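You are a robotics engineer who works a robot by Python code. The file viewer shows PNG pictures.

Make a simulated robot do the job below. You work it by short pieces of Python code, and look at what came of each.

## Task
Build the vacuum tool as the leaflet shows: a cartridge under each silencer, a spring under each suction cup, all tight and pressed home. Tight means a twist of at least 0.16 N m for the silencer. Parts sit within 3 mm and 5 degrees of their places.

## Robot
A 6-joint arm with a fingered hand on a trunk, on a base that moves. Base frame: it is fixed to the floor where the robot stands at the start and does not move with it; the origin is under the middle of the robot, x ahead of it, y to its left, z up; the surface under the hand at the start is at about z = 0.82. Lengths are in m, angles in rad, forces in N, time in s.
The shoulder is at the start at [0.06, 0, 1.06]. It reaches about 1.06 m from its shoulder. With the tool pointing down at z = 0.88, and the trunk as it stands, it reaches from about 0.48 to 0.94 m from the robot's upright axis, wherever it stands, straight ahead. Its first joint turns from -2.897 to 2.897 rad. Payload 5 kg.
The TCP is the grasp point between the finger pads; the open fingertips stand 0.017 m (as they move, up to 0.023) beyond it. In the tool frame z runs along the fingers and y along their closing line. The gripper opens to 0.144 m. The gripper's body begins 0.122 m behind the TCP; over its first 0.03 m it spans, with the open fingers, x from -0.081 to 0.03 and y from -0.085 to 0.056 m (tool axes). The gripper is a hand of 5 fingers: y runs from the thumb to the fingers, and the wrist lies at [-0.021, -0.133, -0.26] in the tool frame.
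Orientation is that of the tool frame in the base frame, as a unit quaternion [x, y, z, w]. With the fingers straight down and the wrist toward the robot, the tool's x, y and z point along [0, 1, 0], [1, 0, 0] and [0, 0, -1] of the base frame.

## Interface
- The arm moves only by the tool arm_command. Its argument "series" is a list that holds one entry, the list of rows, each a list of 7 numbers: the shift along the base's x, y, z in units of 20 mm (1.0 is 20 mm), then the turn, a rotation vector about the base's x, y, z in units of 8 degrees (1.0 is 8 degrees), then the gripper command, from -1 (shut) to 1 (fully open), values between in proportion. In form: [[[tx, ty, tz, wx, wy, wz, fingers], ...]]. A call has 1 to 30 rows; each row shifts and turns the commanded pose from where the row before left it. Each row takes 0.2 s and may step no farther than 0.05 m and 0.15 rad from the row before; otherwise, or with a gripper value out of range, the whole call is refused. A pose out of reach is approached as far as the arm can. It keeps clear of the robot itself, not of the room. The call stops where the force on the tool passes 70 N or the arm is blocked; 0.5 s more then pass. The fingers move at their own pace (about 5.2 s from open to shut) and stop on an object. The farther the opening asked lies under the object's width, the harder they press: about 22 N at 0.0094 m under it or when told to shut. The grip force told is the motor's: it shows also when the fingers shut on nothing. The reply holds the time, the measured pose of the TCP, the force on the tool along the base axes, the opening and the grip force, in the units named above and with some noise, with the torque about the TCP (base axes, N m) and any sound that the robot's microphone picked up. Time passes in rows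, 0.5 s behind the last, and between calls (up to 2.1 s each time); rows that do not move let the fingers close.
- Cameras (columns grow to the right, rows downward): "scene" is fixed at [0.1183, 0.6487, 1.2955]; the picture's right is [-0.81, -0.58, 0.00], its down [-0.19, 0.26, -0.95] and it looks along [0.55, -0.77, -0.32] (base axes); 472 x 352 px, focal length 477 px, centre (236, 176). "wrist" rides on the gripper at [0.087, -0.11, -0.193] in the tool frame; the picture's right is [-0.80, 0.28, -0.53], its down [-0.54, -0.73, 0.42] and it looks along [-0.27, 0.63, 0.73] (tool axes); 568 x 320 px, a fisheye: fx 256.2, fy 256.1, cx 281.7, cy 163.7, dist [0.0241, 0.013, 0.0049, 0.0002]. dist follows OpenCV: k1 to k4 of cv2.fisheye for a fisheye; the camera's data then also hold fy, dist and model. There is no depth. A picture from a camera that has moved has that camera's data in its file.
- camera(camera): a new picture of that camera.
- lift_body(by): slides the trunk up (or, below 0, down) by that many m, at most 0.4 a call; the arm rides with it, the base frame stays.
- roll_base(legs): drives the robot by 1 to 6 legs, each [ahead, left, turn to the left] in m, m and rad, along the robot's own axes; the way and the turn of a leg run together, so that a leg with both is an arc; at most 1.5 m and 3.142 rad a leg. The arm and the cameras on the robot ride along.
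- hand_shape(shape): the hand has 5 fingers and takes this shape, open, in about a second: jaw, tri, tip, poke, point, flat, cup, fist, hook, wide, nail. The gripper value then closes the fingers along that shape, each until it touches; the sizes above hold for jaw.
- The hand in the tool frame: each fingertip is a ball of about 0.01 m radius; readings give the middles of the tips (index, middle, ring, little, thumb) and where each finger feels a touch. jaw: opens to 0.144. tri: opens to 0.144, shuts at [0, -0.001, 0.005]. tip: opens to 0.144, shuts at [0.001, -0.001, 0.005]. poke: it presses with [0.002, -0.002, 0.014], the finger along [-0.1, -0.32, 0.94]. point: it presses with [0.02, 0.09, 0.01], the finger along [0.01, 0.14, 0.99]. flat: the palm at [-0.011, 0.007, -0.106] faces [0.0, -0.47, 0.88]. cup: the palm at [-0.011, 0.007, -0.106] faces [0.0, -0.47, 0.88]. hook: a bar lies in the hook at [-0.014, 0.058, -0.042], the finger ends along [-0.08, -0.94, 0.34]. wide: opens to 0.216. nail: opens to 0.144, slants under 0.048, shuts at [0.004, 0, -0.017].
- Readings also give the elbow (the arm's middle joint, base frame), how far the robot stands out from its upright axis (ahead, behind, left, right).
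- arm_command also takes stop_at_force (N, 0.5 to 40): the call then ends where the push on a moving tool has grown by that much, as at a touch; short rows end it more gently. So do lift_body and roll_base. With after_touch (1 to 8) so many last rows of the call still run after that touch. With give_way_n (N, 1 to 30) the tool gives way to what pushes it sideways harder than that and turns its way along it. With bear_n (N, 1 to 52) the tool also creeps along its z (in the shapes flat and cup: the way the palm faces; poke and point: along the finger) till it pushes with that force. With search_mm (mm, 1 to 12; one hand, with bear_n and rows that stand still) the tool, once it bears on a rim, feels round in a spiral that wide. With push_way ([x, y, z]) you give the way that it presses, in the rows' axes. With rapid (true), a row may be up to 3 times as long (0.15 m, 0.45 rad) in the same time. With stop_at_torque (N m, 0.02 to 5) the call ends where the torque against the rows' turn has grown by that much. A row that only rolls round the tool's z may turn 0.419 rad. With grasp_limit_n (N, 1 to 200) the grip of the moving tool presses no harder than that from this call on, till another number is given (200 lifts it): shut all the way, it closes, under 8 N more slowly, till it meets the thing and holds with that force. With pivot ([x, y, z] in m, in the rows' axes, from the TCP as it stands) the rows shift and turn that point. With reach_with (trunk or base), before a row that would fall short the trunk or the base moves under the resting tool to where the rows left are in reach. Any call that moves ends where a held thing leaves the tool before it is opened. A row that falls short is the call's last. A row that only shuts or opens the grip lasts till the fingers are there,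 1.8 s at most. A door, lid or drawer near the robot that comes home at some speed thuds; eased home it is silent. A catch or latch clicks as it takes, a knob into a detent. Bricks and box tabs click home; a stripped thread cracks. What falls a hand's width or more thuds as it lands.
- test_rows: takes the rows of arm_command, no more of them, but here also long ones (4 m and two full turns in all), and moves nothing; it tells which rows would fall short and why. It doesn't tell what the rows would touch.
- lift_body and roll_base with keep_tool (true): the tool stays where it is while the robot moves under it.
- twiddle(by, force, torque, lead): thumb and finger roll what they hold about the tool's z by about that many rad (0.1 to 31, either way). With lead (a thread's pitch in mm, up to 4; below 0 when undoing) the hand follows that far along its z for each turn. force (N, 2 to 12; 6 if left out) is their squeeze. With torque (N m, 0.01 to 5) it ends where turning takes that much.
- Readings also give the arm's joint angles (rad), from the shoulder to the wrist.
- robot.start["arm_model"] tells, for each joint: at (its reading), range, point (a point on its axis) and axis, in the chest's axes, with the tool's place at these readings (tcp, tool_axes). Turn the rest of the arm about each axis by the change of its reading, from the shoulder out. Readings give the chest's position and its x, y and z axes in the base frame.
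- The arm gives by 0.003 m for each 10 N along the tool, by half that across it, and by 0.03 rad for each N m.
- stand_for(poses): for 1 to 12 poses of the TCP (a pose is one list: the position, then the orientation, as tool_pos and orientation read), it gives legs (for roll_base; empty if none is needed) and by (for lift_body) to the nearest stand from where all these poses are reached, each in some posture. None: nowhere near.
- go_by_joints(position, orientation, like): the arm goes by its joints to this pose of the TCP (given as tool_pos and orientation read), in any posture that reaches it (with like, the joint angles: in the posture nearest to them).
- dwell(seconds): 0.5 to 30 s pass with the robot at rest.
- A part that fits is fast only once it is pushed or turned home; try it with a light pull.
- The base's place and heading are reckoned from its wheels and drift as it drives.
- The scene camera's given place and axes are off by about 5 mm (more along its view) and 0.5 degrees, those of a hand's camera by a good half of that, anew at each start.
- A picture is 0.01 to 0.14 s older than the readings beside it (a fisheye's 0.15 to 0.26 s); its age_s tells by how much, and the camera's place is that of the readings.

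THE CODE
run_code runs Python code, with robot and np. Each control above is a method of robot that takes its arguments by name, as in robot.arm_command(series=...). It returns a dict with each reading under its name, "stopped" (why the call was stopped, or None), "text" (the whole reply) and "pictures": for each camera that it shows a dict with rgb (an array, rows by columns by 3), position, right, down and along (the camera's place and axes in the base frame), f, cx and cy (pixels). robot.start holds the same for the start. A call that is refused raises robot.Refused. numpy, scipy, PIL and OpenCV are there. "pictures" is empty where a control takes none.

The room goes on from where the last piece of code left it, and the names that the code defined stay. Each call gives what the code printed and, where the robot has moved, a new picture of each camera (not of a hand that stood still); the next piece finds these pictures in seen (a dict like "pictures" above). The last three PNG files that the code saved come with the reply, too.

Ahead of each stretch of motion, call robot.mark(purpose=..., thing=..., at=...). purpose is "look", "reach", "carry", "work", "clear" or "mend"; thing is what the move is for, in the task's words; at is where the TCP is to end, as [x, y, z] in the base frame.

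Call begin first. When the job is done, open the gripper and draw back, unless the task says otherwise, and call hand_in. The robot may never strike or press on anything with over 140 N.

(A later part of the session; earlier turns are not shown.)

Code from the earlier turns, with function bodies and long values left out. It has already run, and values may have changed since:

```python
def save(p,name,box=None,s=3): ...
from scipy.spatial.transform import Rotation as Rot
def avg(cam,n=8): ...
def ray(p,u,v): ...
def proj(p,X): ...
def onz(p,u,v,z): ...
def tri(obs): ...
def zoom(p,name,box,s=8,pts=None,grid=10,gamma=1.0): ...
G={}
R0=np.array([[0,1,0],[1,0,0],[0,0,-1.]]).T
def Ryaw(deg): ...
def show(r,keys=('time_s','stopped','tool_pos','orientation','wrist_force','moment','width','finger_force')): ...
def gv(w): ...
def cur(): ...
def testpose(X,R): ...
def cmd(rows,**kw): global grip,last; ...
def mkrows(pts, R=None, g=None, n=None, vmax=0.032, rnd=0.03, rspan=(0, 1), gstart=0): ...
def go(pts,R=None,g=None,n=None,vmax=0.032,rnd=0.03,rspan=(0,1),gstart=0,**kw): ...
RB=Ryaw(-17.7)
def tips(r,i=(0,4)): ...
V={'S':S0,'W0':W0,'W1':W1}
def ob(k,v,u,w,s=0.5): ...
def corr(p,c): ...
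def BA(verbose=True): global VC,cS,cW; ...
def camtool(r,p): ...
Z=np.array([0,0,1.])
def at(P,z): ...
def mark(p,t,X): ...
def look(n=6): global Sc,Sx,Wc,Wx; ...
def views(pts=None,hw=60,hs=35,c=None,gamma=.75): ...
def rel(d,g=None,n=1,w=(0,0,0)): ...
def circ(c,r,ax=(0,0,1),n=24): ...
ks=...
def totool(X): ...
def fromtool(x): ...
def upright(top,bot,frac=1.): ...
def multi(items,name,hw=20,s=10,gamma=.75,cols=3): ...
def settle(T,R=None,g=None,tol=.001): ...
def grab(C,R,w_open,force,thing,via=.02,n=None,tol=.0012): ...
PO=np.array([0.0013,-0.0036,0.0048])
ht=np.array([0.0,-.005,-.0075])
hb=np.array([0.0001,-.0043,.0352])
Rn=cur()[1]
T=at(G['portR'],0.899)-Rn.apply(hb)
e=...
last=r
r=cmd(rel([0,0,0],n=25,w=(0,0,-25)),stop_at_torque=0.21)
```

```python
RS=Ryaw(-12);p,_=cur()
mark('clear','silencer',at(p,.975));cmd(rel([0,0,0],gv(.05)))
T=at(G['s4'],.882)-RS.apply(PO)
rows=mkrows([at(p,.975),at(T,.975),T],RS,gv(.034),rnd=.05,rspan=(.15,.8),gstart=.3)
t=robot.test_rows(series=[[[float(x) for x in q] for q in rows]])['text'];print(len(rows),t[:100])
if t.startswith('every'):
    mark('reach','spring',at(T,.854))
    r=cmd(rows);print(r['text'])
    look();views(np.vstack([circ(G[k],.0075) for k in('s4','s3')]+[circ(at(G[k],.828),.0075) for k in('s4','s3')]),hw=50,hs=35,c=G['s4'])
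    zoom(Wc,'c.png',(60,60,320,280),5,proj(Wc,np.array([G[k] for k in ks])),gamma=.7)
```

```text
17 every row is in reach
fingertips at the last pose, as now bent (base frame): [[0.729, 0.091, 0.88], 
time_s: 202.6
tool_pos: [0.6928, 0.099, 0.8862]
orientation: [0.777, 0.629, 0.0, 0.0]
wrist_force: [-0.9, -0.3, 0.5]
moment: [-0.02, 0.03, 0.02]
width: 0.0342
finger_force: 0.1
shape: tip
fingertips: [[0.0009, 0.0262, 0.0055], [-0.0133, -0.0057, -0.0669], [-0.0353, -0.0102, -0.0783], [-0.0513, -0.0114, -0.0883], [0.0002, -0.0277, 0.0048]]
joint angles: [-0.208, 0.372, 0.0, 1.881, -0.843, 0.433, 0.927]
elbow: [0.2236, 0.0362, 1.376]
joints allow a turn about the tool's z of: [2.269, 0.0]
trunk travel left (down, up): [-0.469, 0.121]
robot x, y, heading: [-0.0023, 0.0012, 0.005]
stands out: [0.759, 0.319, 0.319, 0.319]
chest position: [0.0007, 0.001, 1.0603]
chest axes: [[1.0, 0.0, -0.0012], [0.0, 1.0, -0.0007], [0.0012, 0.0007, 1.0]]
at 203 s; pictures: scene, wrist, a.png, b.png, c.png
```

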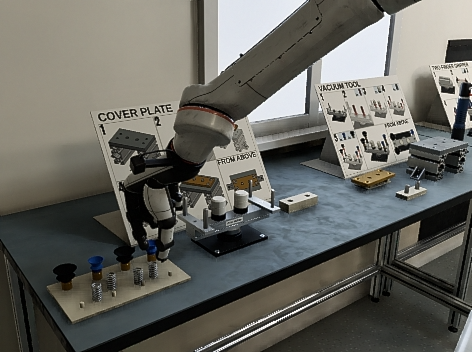

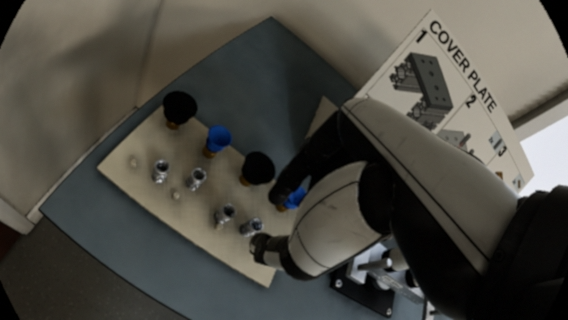

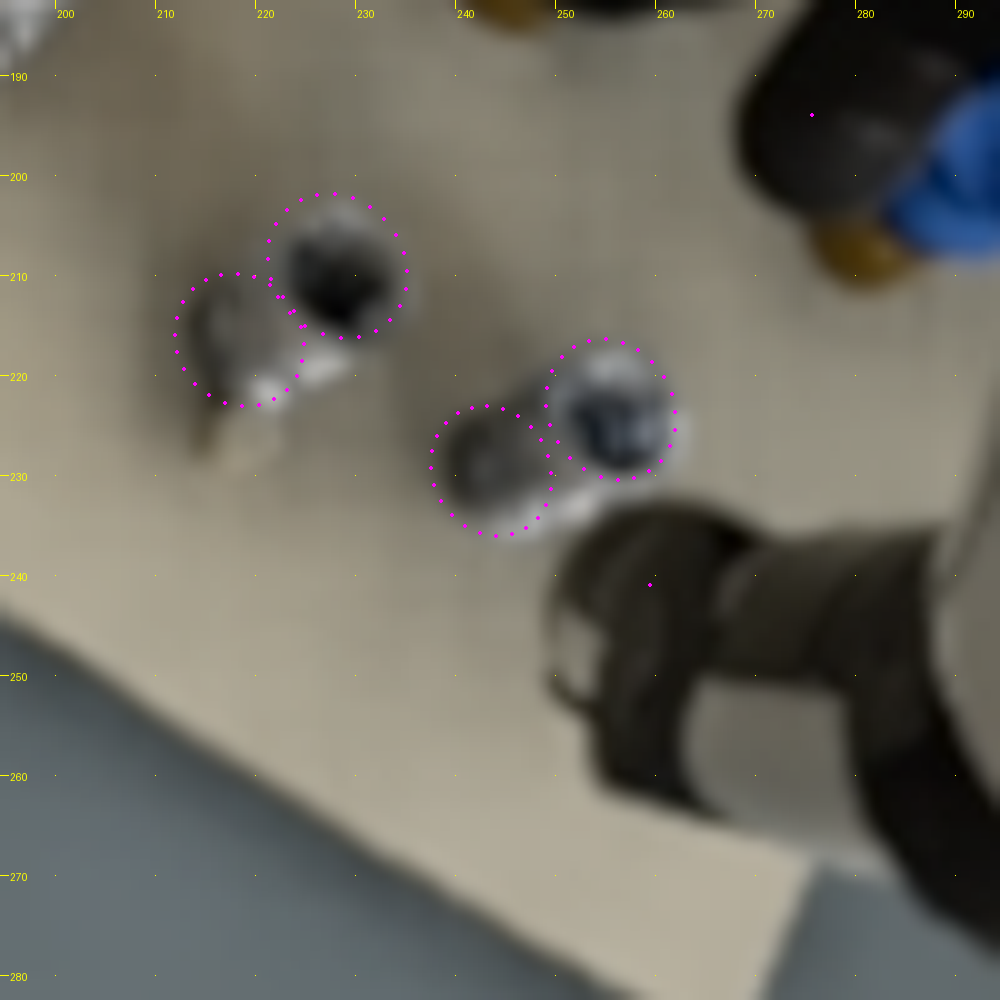

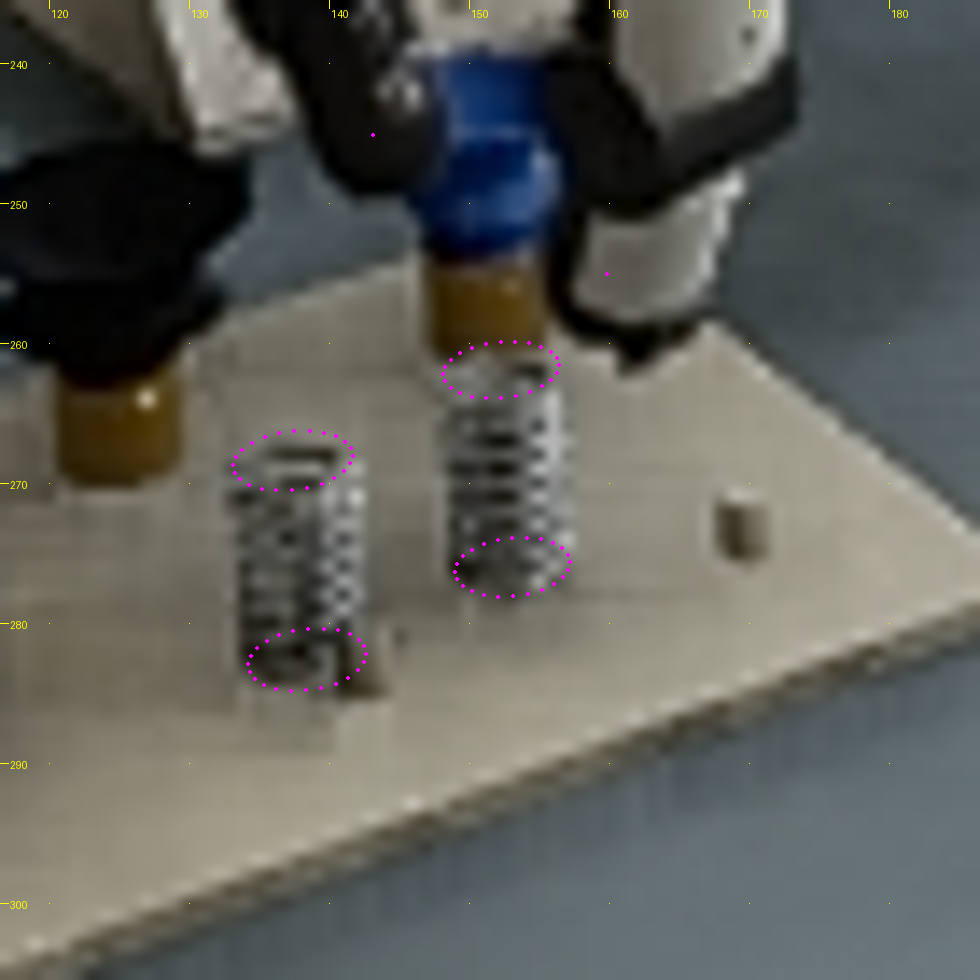

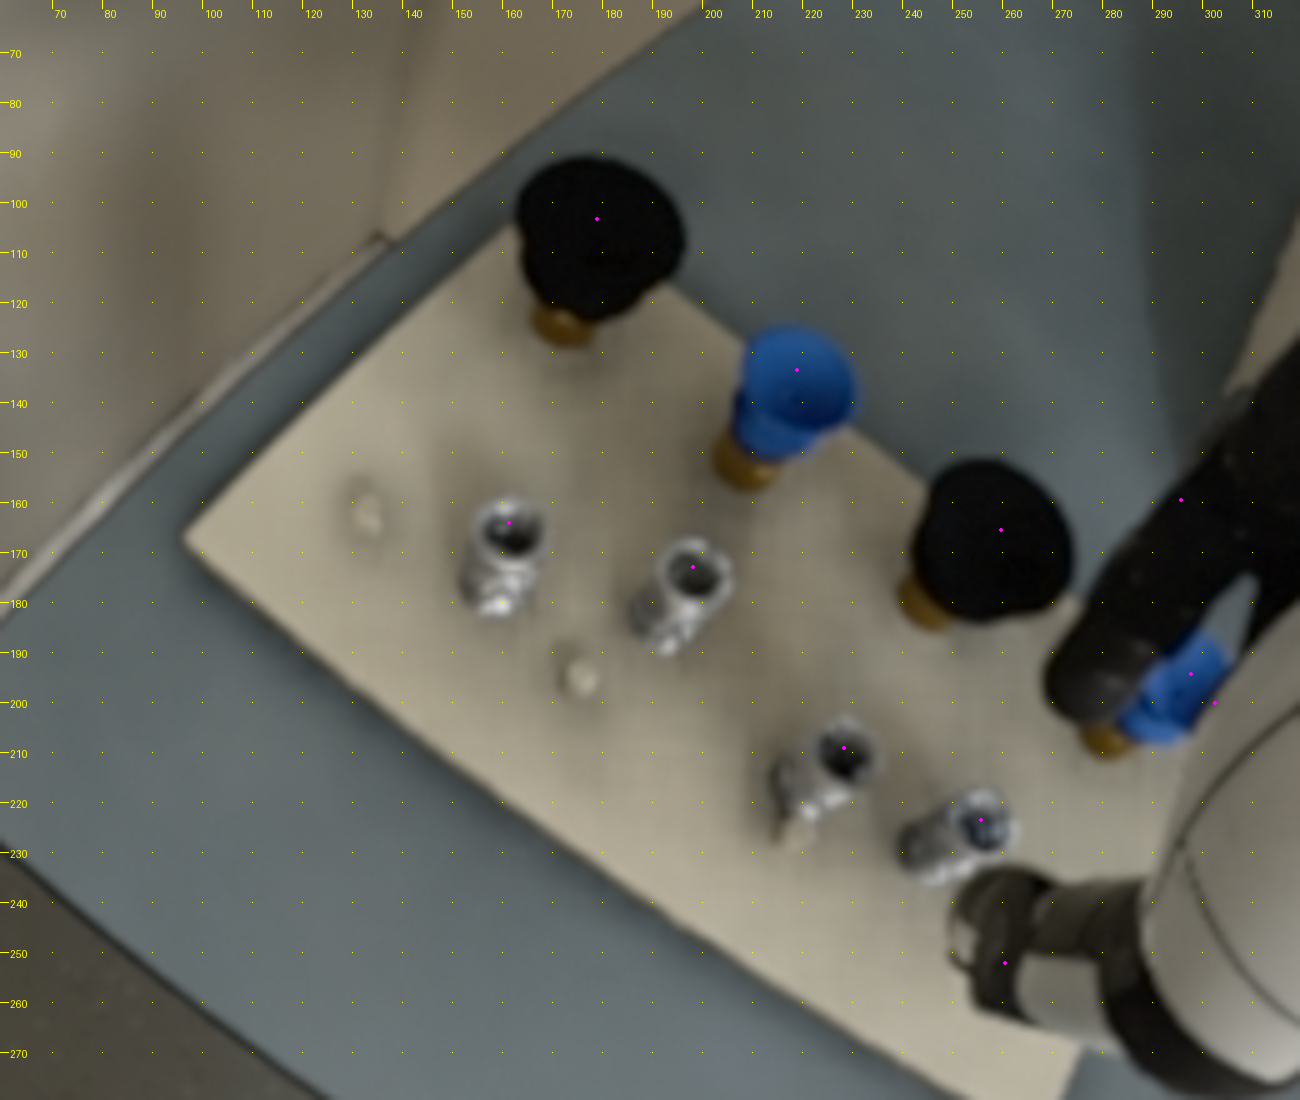

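```python
V['W10']=Wx
for k,(u,v) in {'s1':(161.5,165.5),'s2':(198.5,174),'s3':(228.7,209.9),'s4':(256.3,224.5),'cupB1':(219.5,135),'cupK1':(179.5,104.8),'cupK2':(259.5,166.8),'bdFL':(95.7,166.7)}.items(): ob(k,'W10',u,v,0.5)
BA(['s1','s2','s3','s4','cupK1','cupB1','cupK2','cupB2','postLF','postLB','postRF','postRB','postLFb','postLBb','postRFb','postRBb','portL'])
PO=np.array([0.0012,-0.0038,0.0048])
ok=grab(at(G['s4'],.8485),RS,.028,5,'spring',via=.02,n=5,tol=.0008)
look();views(np.vstack([circ(G['s4'],.0075),circ(at(G['s4'],.828),.0075)]),hw=40,hs=25)
```

```text
cost 39.23332238312478 216 cS [ 0.0015  0.0021  0.004  -0.0033  0.0046 -0.0048] cW [ 0.0038  0.0008 -0.0064 -0.0017  0.0059  0.0015] sd [0.0012 0.0011 0.0026 0.0019 0.0019 0.0015]
portL [ 0.6807 -0.0858  0.8938] S(-0.2,-0.2) W0(-0.3,-0.1) W1(0.1,0.1) W3(0.1,-0.0)
postLF [ 0.6613 -0.0196  0.9298] S(-0.4,-0.1) W0(-0.5,0.3) W3(0.2,-0.0)
postLB [ 0.7331 -0.0419  0.9299] S(-0.2,0.2) W0(-0.0,-0.3) W1(-0.1,0.1) W3(0.2,0.0)
postRF [ 0.6101 -0.1872  0.9298] S(-0.0,0.1) W0(1.6,-0.6) W1(-0.1,0.2) W2(0.0,-0.1) W3(-0.3,-0.0) W4(0.1,0.2) W5(0.1,-0.1)
postRB [ 0.6827 -0.2097  0.9294] S(0.1,0.2) W0(0.3,-0.1) W1(-0.1,0.1) W2(0.0,-0.1)
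postLFb [ 0.6624 -0.0197  0.8885] S(-0.2,0.0) W0(-0.1,-0.1) W3(0.1,0.1)
postLBb [ 0.7344 -0.0417  0.89  ] S(0.5,-0.1) W0(-0.1,-0.2) W1(0.3,-0.2) W3(-0.5,0.3)
postRFb [ 0.6092 -0.1878  0.8897] S(0.4,0.2) W0(0.9,0.2) W1(-0.1,-0.6) W2(-0.1,0.2)
postRBb [ 0.6832 -0.2101  0.8899] S(-0.1,0.1) W0(-0.2,-0.2) W1(0.3,0.2) W2(-0.2,-0.1)
cupK1 [0.7844 0.2171 0.8659] S(0.6,0.2) W0(-0.1,0.2) W3(0.1,-0.1) W10(-0.1,-0.1)
cupB1 [0.769  0.1643 0.8669] S(0.3,-0.2) W0(-0.0,1.1) W3(-0.0,0.1) W10(-0.0,-0.2)
cupK2 [0.7522 0.1109 0.8663] S(-0.0,0.3) W0(-0.1,0.1) W3(-0.1,0.1) W10(0.1,-0.1)
cupB2 [0.7359 0.0582 0.8674] S(-0.2,-0.2) W0(-0.1,0.4) W3(-0.0,0.0)
s1 [0.7147 0.2081 0.8559] S(-0.0,0.1) W0(-0.4,-0.3) W3(0.0,0.2) W10(0.1,-0.1)
s2 [0.7214 0.1707 0.856 ] S(-0.4,-0.2) W0(-0.1,-0.3) W3(0.1,0.2) W10(0.0,-0.0)
s3 [0.6961 0.1312 0.8563] S(-0.3,-0.1) W0(-0.7,-0.2) W3(0.2,-0.0) W10(-0.0,0.1)
s4 [0.6905 0.0992 0.857 ] S(-0.3,-0.2) W0(-0.6,-0.4) W3(0.2,0.1) W10(-0.0,-0.0)
fix W1 [-0.3  1.1]
fix W1 [0.8 0.1]
fix S [ 0.3 -0.5]
fix S [-0.3 -0.2]
{'time_s': 204.1, 'stopped': None, 'tool_pos': [0.6933, 0.0964, 0.8539], 'orientation': [0.777, 0.629, 0.0, 0.001], 'wrist_force': [-0.2, 0.3, 1.0], 'moment': [0.03, 0.0, -0.02], 'width': 0.0265, 'finger_force': 0.0}
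err [ 0.0007  0.0008 -0.0006] tips [0.004  0.0229 0.0058] [-0.0003 -0.0256  0.0043]
NOT closing
at 204 s; pictures: scene, wrist, a.png, b.png
```

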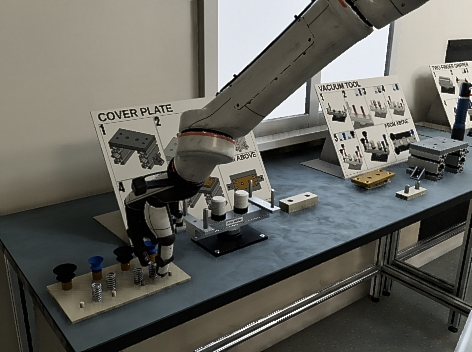

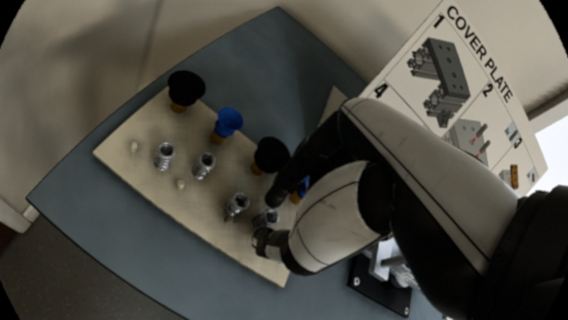

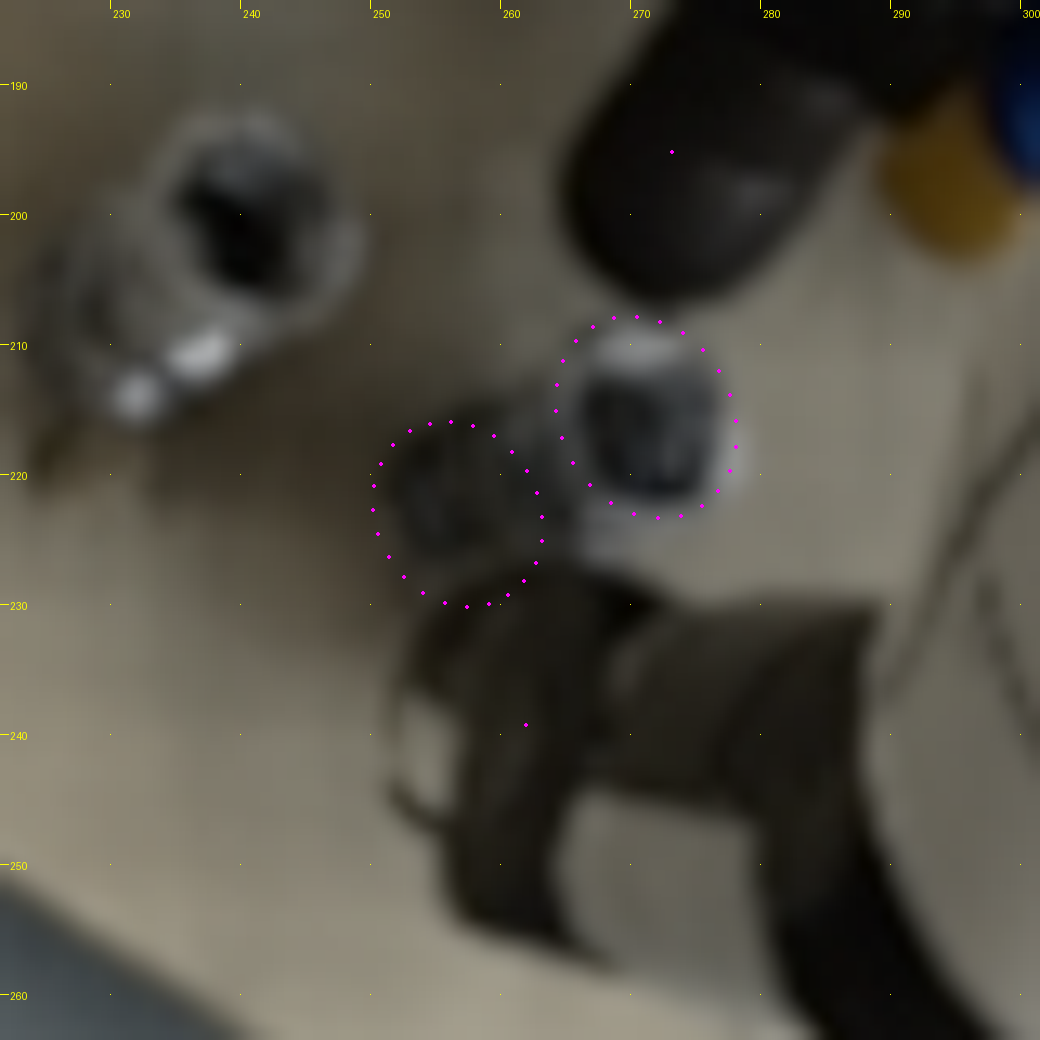

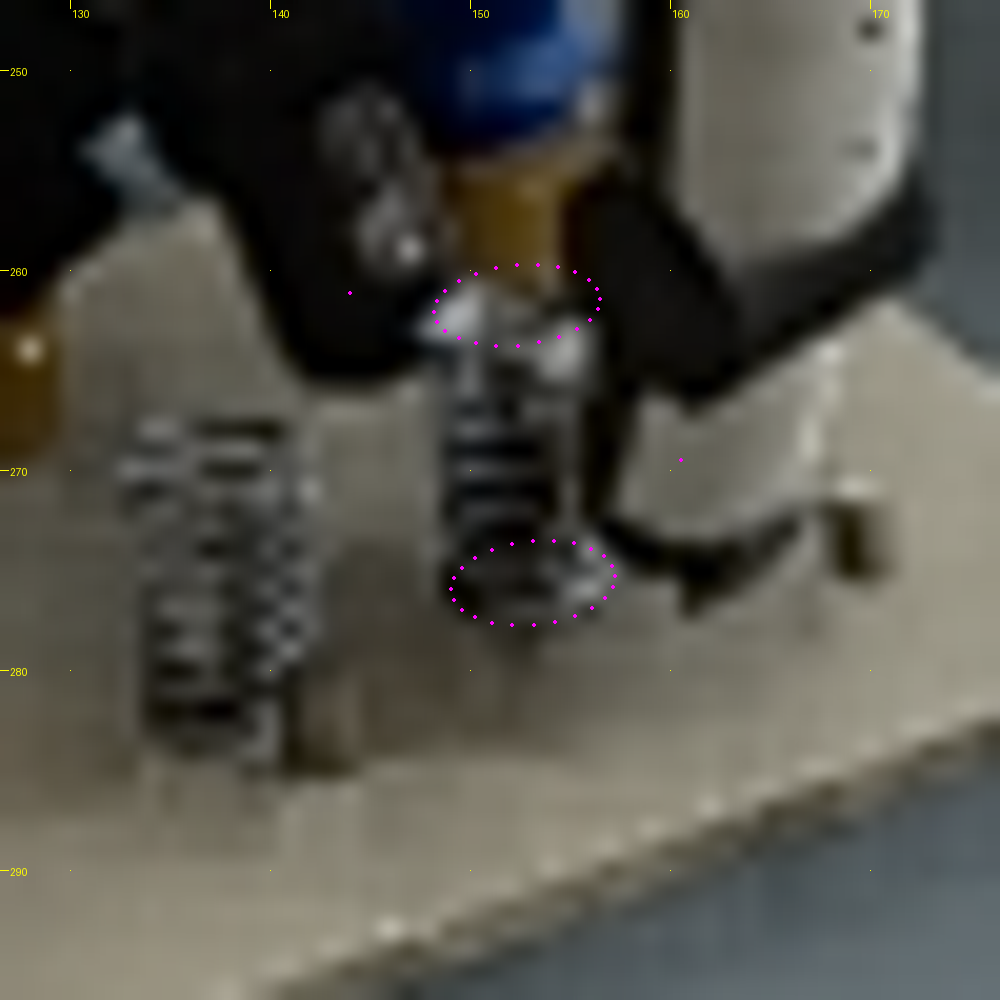

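```python
print(last['text'])
r=robot.dwell(seconds=0.5);last=r;print(r['text']);print(totool(G['s4']))
```

```text
time_s: 204.1
tool_pos: [0.6933, 0.0964, 0.8539]
orientation: [0.777, 0.629, 0.0, 0.001]
wrist_force: [-0.2, 0.3, 1.0]
moment: [0.03, 0.0, -0.02]
width: 0.0265
finger_force: 0.0
shape: tip
fingertips: [[0.004, 0.0229, 0.0058], [-0.0171, -0.0058, -0.0678], [-0.035, -0.0095, -0.0777], [-0.052, -0.0115, -0.0884], [-0.0003, -0.0256, 0.0043]]
joint angles: [-0.204, 0.428, 0.0, 1.894, -0.963, 0.375, 1.084]
elbow: [0.2384, 0.0359, 1.3671]
joints allow a turn about the tool's z of: [2.443, 0.0]
trunk travel left (down, up): [-0.469, 0.121]
robot x, y, heading: [-0.0023, 0.0012, 0.005]
stands out: [0.758, 0.319, 0.319, 0.319]
chest position: [0.0007, 0.001, 1.0603]
chest axes: [[1.0, 0.0, -0.0012], [0.0, 1.0, -0.0007], [0.0012, 0.0007, 1.0]]
time_s: 204.7
tool_pos: [0.6934, 0.0963, 0.8541]
orientation: [0.777, 0.629, 0.0, 0.001]
wrist_force: [0.6, 0.2, 0.0]
mean force: [-0.07, -0.15, -0.05]
moment: [-0.02, 0.03, -0.01]
width: 0.0316
finger_force: 0.1
shape: tip
fingertips: [[0.0066, 0.0221, 0.0053], [-0.018, -0.0038, -0.067], [-0.035, -0.0095, -0.0777], [-0.0512, -0.0127, -0.0879], [-0.0003, -0.0256, 0.0043]]
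joint angles: [-0.204, 0.428, 0.0, 1.894, -0.963, 0.375, 1.084]
elbow: [0.2384, 0.0359, 1.3671]
trunk travel left (down, up): [-0.469, 0.121]
robot x, y, heading: [-0.0023, 0.0012, 0.005]
stands out: [0.759, 0.319, 0.319, 0.319]
chest position: [0.0007, 0.001, 1.0603]
chest axes: [[1.0, 0.0, -0.0012], [0.0, 1.0, -0.0007], [0.0012, 0.0007, 1.0]]
[ 0.0022 -0.0034 -0.0029]
at 205 s; pictures: scene, wrist
```

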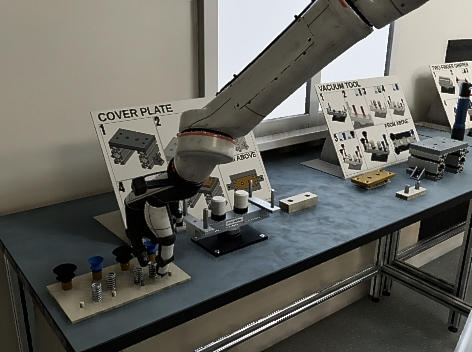

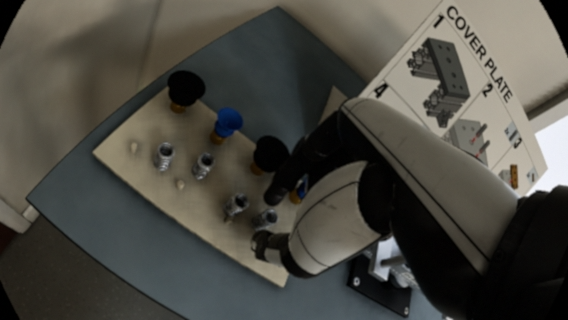

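```python
mark('mend','spring',cur()[0])
r=cmd(rel([0.0004,0.0005,0],gv(.037),2,w=(0,0,-7))+rel([0,0,0],gv(.037),2));print(r['text']);print(totool(G['s4']))
```

```text
time_s: 205.9
tool_pos: [0.6951, 0.0968, 0.8525]
orientation: [0.813, 0.583, -0.001, 0.001]
wrist_force: [-0.7, 0.8, -0.4]
mean force: [-0.1, -0.06, 0.06]
moment: [0.02, 0.0, -0.01]
width: 0.0459
finger_force: 0.0
shape: tip
fingertips: [[0.0108, 0.0296, 0.0054], [-0.021, -0.0065, -0.0672], [-0.0369, -0.0097, -0.0779], [-0.0524, -0.012, -0.0883], [0.0003, -0.0297, 0.0042]]
joint angles: [-0.234, 0.442, 0.0, 1.873, -1.044, 0.478, 1.222]
elbow: [0.2388, 0.0419, 1.3624]
joints allow a turn about the tool's z of: [2.269, -0.175]
trunk travel left (down, up): [-0.469, 0.121]
robot x, y, heading: [-0.0023, 0.0012, 0.005]
stands out: [0.765, 0.319, 0.319, 0.319]
chest position: [0.0007, 0.0011, 1.0603]
chest axes: [[1.0, 0.0, -0.0012], [0.0, 1.0, -0.0007], [0.0012, 0.0007, 1.0]]
[ 0.0008 -0.0051 -0.0045]
at 206 s; pictures: scene, wrist
```

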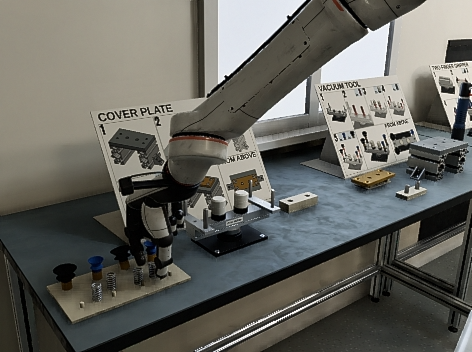

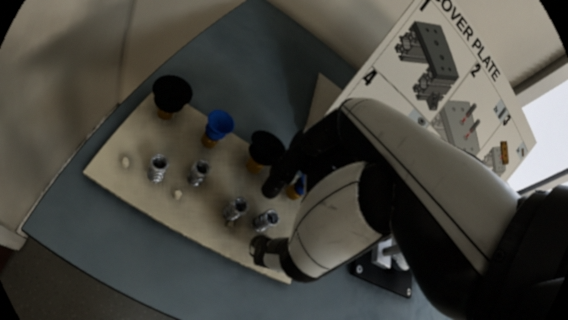

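```python
p,_=cur();mark('mend','spring',at(p,.888))
r=cmd(mkrows([at(p,.888)],None,None,n=3)+rel([0,0,0],gv(.065)));print(r['text'])
```

```text
time_s: 207.9
tool_pos: [0.6966, 0.0967, 0.8885]
orientation: [0.812, 0.583, -0.001, 0.001]
wrist_force: [0.1, -0.6, -0.9]
moment: [-0.01, 0.0, 0.0]
width: 0.0673
finger_force: 0.2
shape: tip
fingertips: [[0.0061, 0.0434, 0.0064], [-0.017, -0.0053, -0.0665], [-0.0369, -0.0097, -0.0779], [-0.0524, -0.012, -0.0883], [-0.0006, -0.0434, 0.0039]]
joint angles: [-0.234, 0.386, 0.0, 1.854, -0.935, 0.534, 1.072]
elbow: [0.2271, 0.0364, 1.3734]
joints allow a turn about the tool's z of: [2.094, -0.175]
trunk travel left (down, up): [-0.469, 0.121]
robot x, y, heading: [-0.0023, 0.0012, 0.005]
stands out: [0.774, 0.319, 0.319, 0.319]
chest position: [0.0007, 0.0011, 1.0603]
chest axes: [[1.0, 0.0, -0.0012], [0.0, 1.0, -0.0007], [0.0012, 0.0007, 1.0]]
at 208 s; pictures: scene, wrist
```

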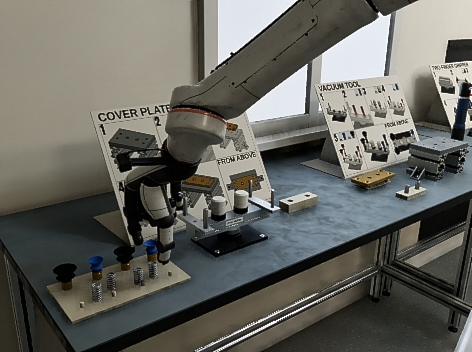

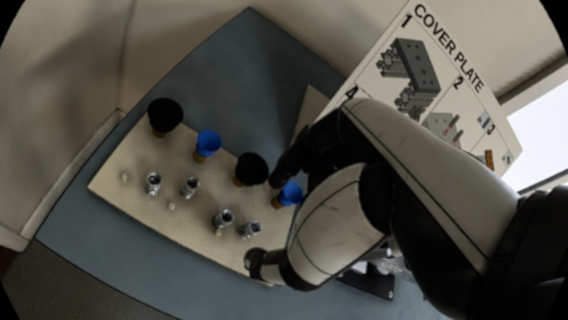

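```python
r=cmd(rel([0,0,0],gv(.095)));print(r['width'],r['fingertips'])
```

```text
0.0936 [[0.0007, 0.058, 0.0056], [-0.0126, -0.0046, -0.0665], [-0.0369, -0.0097, -0.0779], [-0.0524, -0.012, -0.0883], [0.0002, -0.0596, 0.0039]]
at 209 s; pictures: scene, wrist
```

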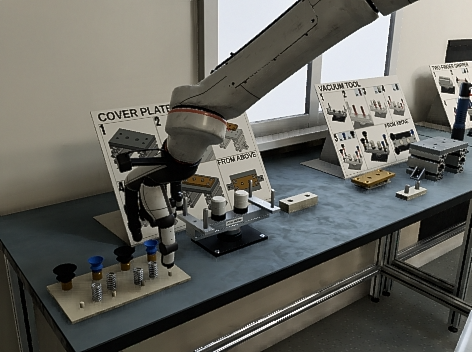

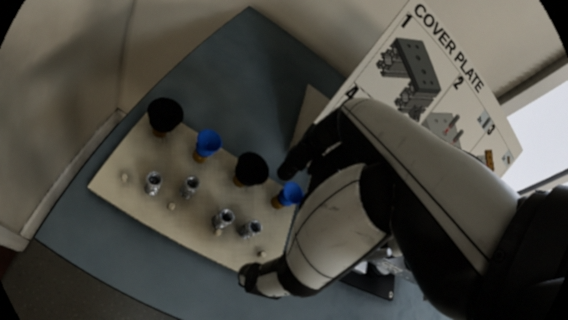

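```python
mark('reach','spring',at(G['s4'],.8533))
r=cmd(rel([0,0,0],gv(.035)),grasp_limit_n=8);print(r['width'])
ok=grab(at(G['s4'],.8485),RB,.035,8,'spring',via=.02,n=5,tol=.0008)
look();views(np.vstack([circ(G['s4'],.0075),circ(at(G['s4'],.828),.0075)]),hw=40,hs=25)
zoom(Sc,'c.png',(40,220,200,330),7,proj(Sc,np.array([G[k] for k in ks])),gamma=.7)
```

```text
0.0322
{'time_s': 212.6, 'stopped': None, 'tool_pos': [0.6923, 0.0976, 0.8529], 'orientation': [0.81, 0.587, 0.002, 0.0], 'wrist_force': [0.1, 0.1, -0.1], 'moment': [-0.01, -0.01, -0.03], 'width': 0.0345, 'finger_force': 0.0}
err [ 0.0015 -0.0007  0.0004] tips [-0.0007  0.0271  0.0066] [ 0.0002 -0.0294  0.0032]
{'time_s': 214.4, 'stopped': None, 'tool_pos': [0.6934, 0.0969, 0.8548], 'orientation': [0.81, 0.587, 0.002, 0.0], 'wrist_force': [0.1, 0.8, -0.1], 'moment': [-0.02, 0.02, 0.02], 'width': 0.0133, 'finger_force': 7.6}
[0.0021, 0.013, 0.0064] [0.0002, -0.0179, 0.0035] [[0.001, 0.0064, 0.0047], None, None, None, [0.0016, -0.0085, 0.0049]] obj in tool [ 0.0013 -0.0035  0.0063]
at 214 s; pictures: scene, wrist, a.png, b.png, c.png
```

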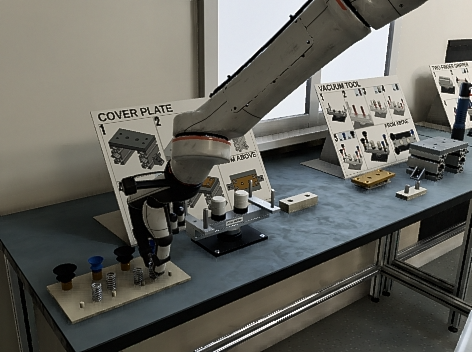

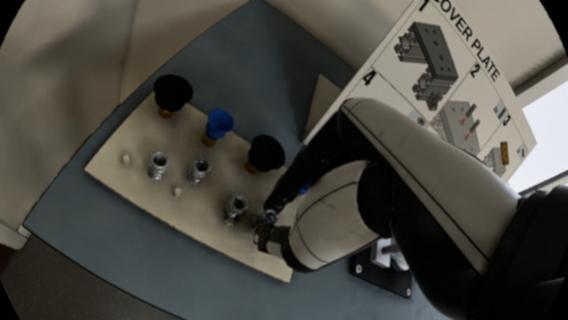

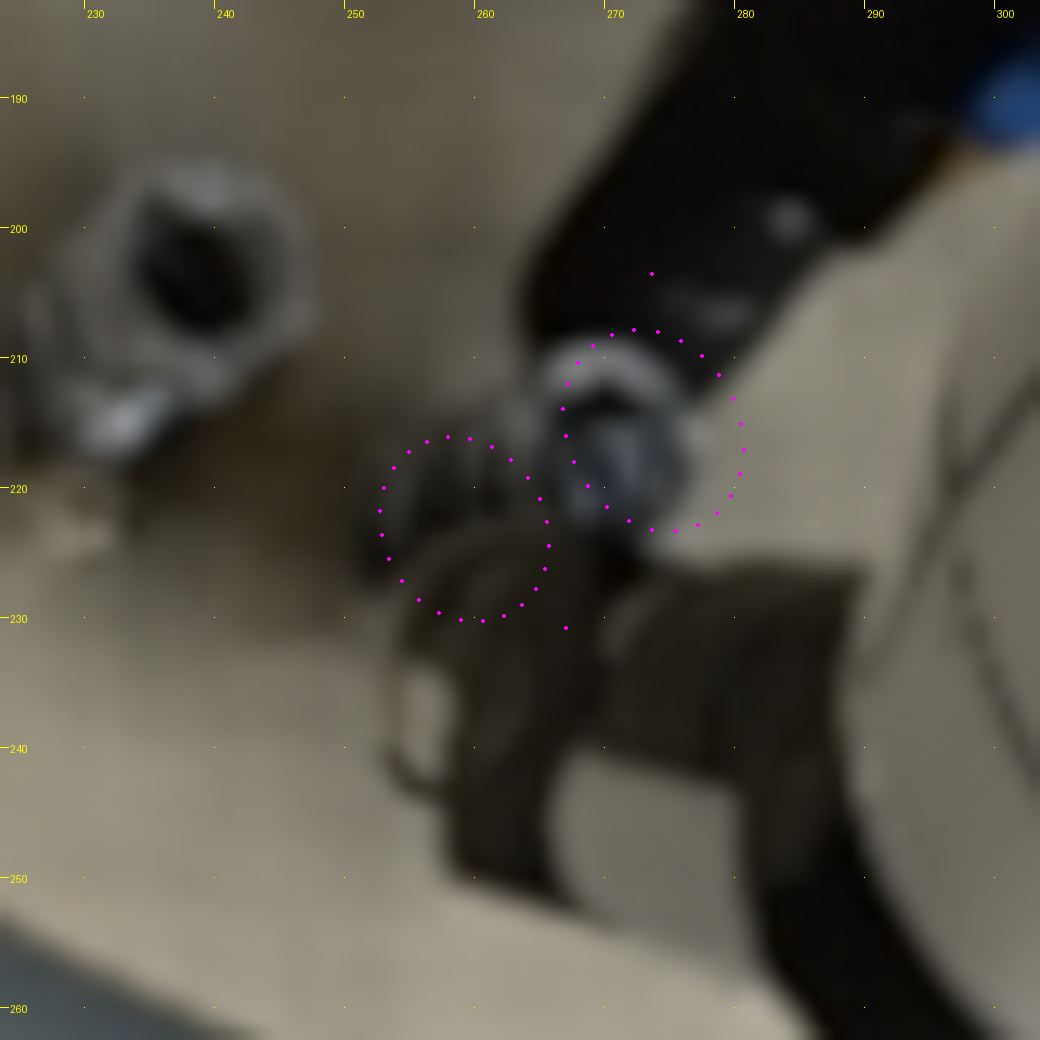

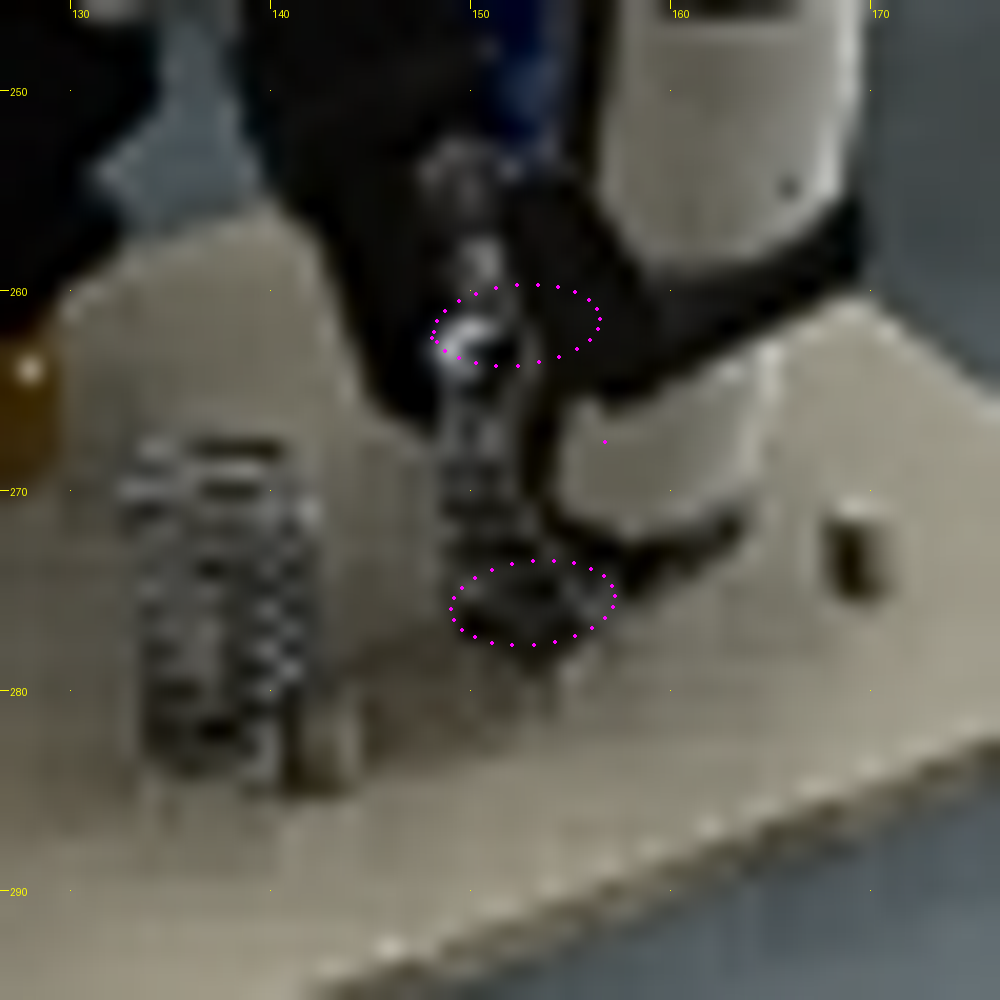

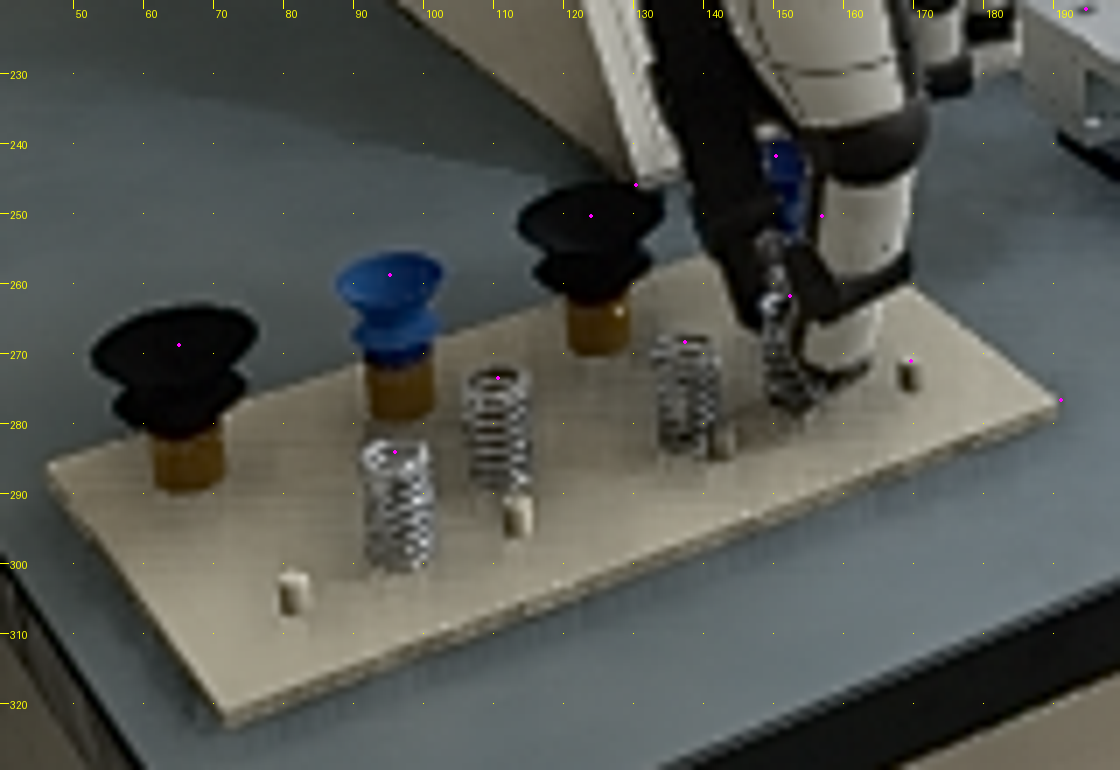

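```python
post={k:(G['post'+k]*.6+G['post'+k+'b']*.4) for k in('LF','LB','RF','RB')}
for k in post: post[k][2]=.9298
def carry_spring(k,R=RB):
    global hb,ht
    p,_=cur()
    T=at(post[k],.937)-R.apply(hb)
    mark('carry','spring',T)
    r=go([at(p,.982),at(T,.982),T],R,rnd=.05,rspan=(.15,.8));print(r['fingertips'][0],r['fingertips'][4],r.get('touch'),r['joint angles'])
    look(8);sv(k)
def sv(k):
    t,b=fromtool(ht),fromtool(hb)
    views(np.vstack([circ(t,.0075,t-b),circ(b,.0075,t-b),circ(post[k],.004,n=12),circ(at(post[k],.89),.004,n=12)]),hw=40,hs=24,c=cur()[0]-.012*Z,gamma=.65)
    print('top',t,proj(Wc,t),proj(Sc,t));print('bot',b,proj(Wc,b),proj(Sc,b));print('post',post[k],proj(Wc,post[k]),proj(Sc,post[k]))
hb=np.array([.002,-.0045,.0268]);ht=np.array([.003,-.004,-.0015])
carry_spring('RB')
```

```text
{'time_s': 219.0, 'stopped': None, 'tool_pos': [0.6867, -0.214, 0.9616], 'orientation': [0.807, 0.591, 0.0, -0.001], 'wrist_force': [0.6, 0.0, -0.1], 'moment': [-0.01, 0.02, 0.02], 'width': 0.0122, 'finger_force': 8.4}
[0.0021, 0.013, 0.0064] [0.0009, -0.0175, 0.0039] [[0.001, 0.0062, 0.0048], None, None, None, [0.0014, -0.0087, 0.0047]] [0.375, 0.323, 0.0, 1.742, -0.026, 0.504, -0.276]
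top [ 0.6838 -0.2099  0.9631] [270.4439 216.1819] [249.9542 165.7924]
bot [ 0.683  -0.2107  0.9348] [257.1771 224.2184] [250.2422 177.628 ]
post [ 0.6829 -0.2099  0.9298] [254.2865 225.2359] [250.0365 179.8031]
at 219 s; pictures: scene, wrist, a.png, b.png
```

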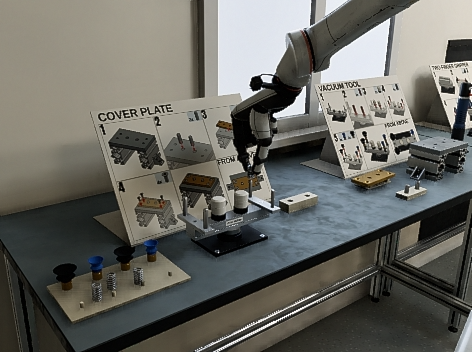

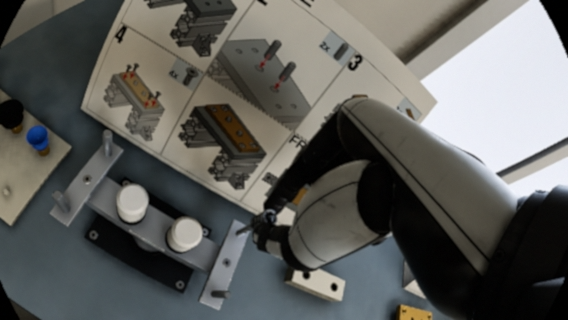

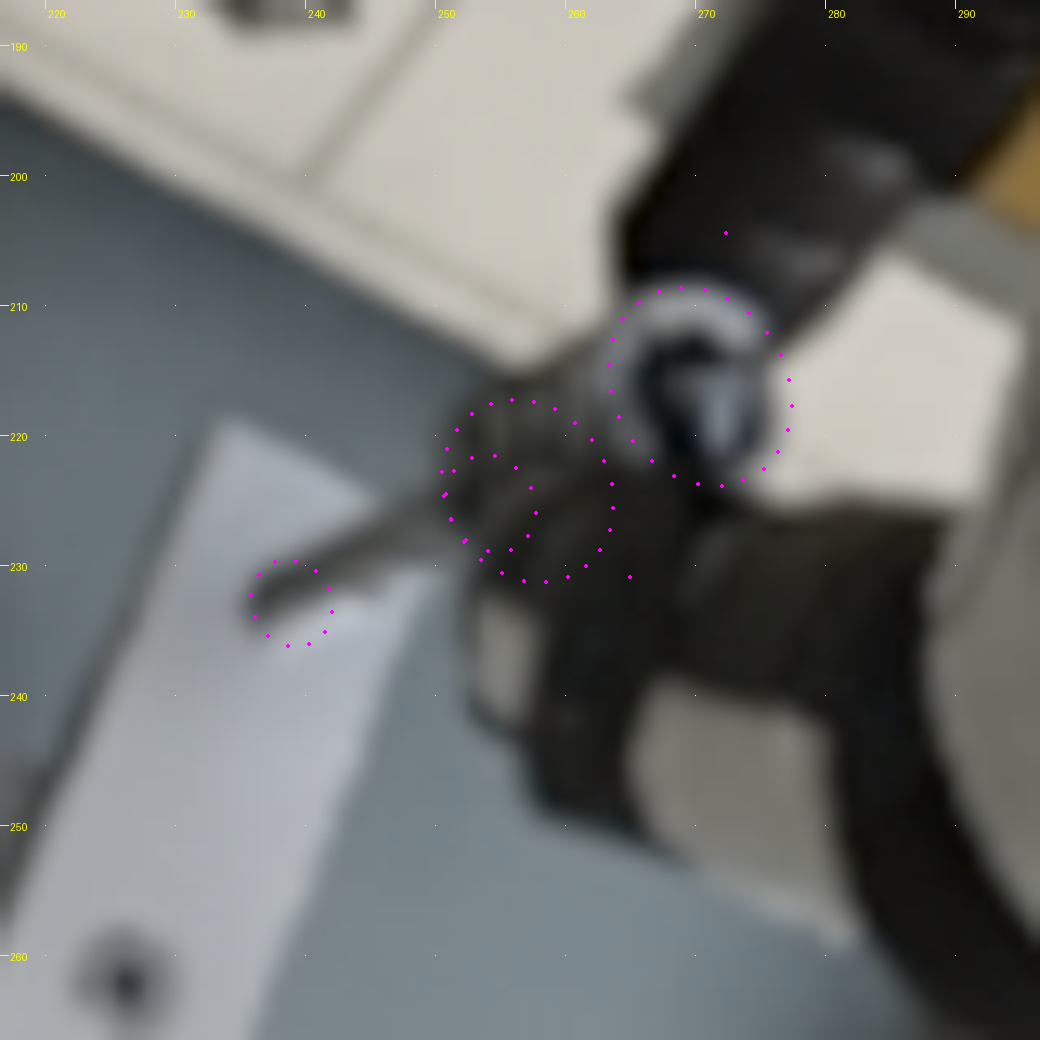

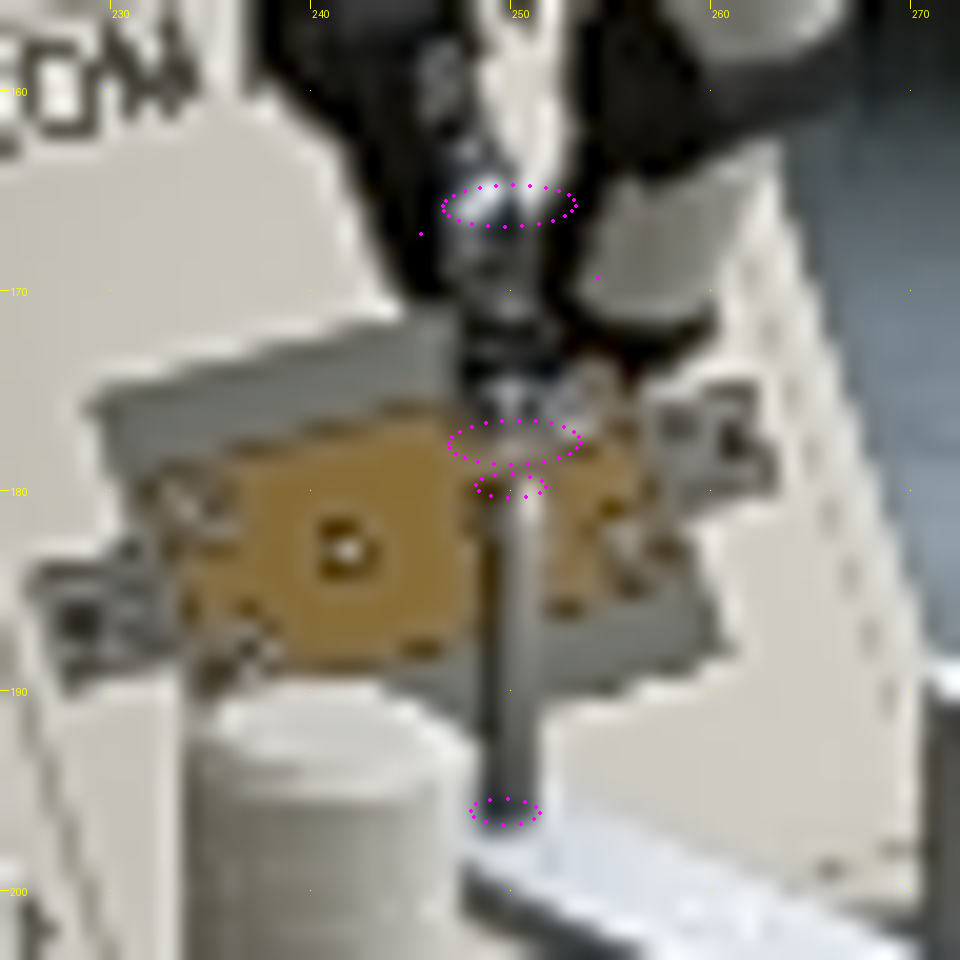

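```python
def lower_spring(k,adj=(0,0,0)):
    b=fromtool(hb);e=post[k]-b+np.array(adj);e[2]=0;print('e',e)
    mark('carry','spring',cur()[0]+e-(b[2]-.890)*Z)
    d1=max(b[2]-.9325,0.0005)
    r=cmd(rel(e*.8-d1*Z,n=2)+rel(-.006*Z,n=3)+rel(-(b[2]-d1-.006-.8905)*Z,n=8),stop_at_force=3);show(r);print(r['text'].split('\n')[-1],fromtool(hb))
    look(6);sv(k)
lower_spring('RB')
```

```text
e [-0.0001  0.0008  0.    ]
{'time_s': 222.0, 'stopped': None, 'tool_pos': [0.6863, -0.2127, 0.9179], 'orientation': [0.807, 0.591, -0.001, -0.003], 'wrist_force': [0.7, -0.1, 0.3], 'moment': [0.02, 0.06, 0.0], 'width': 0.0122, 'finger_force': 8.3}
chest axes: [[1.0, 0.0, -0.0012], [0.0, 1.0, 0.0002], [0.0012, -0.0002, 1.0]] [ 0.6825 -0.2093  0.8911]
top [ 0.6834 -0.2086  0.9194] [270.8178 216.7757] [249.4835 184.1965]
bot [ 0.6825 -0.2093  0.8911] [257.4236 224.8864] [249.7988 195.7515]
post [ 0.6829 -0.2099  0.9298] [277.8042 214.5661] [250.0365 179.8031]
at 222 s; pictures: scene, wrist, a.png, b.png
```

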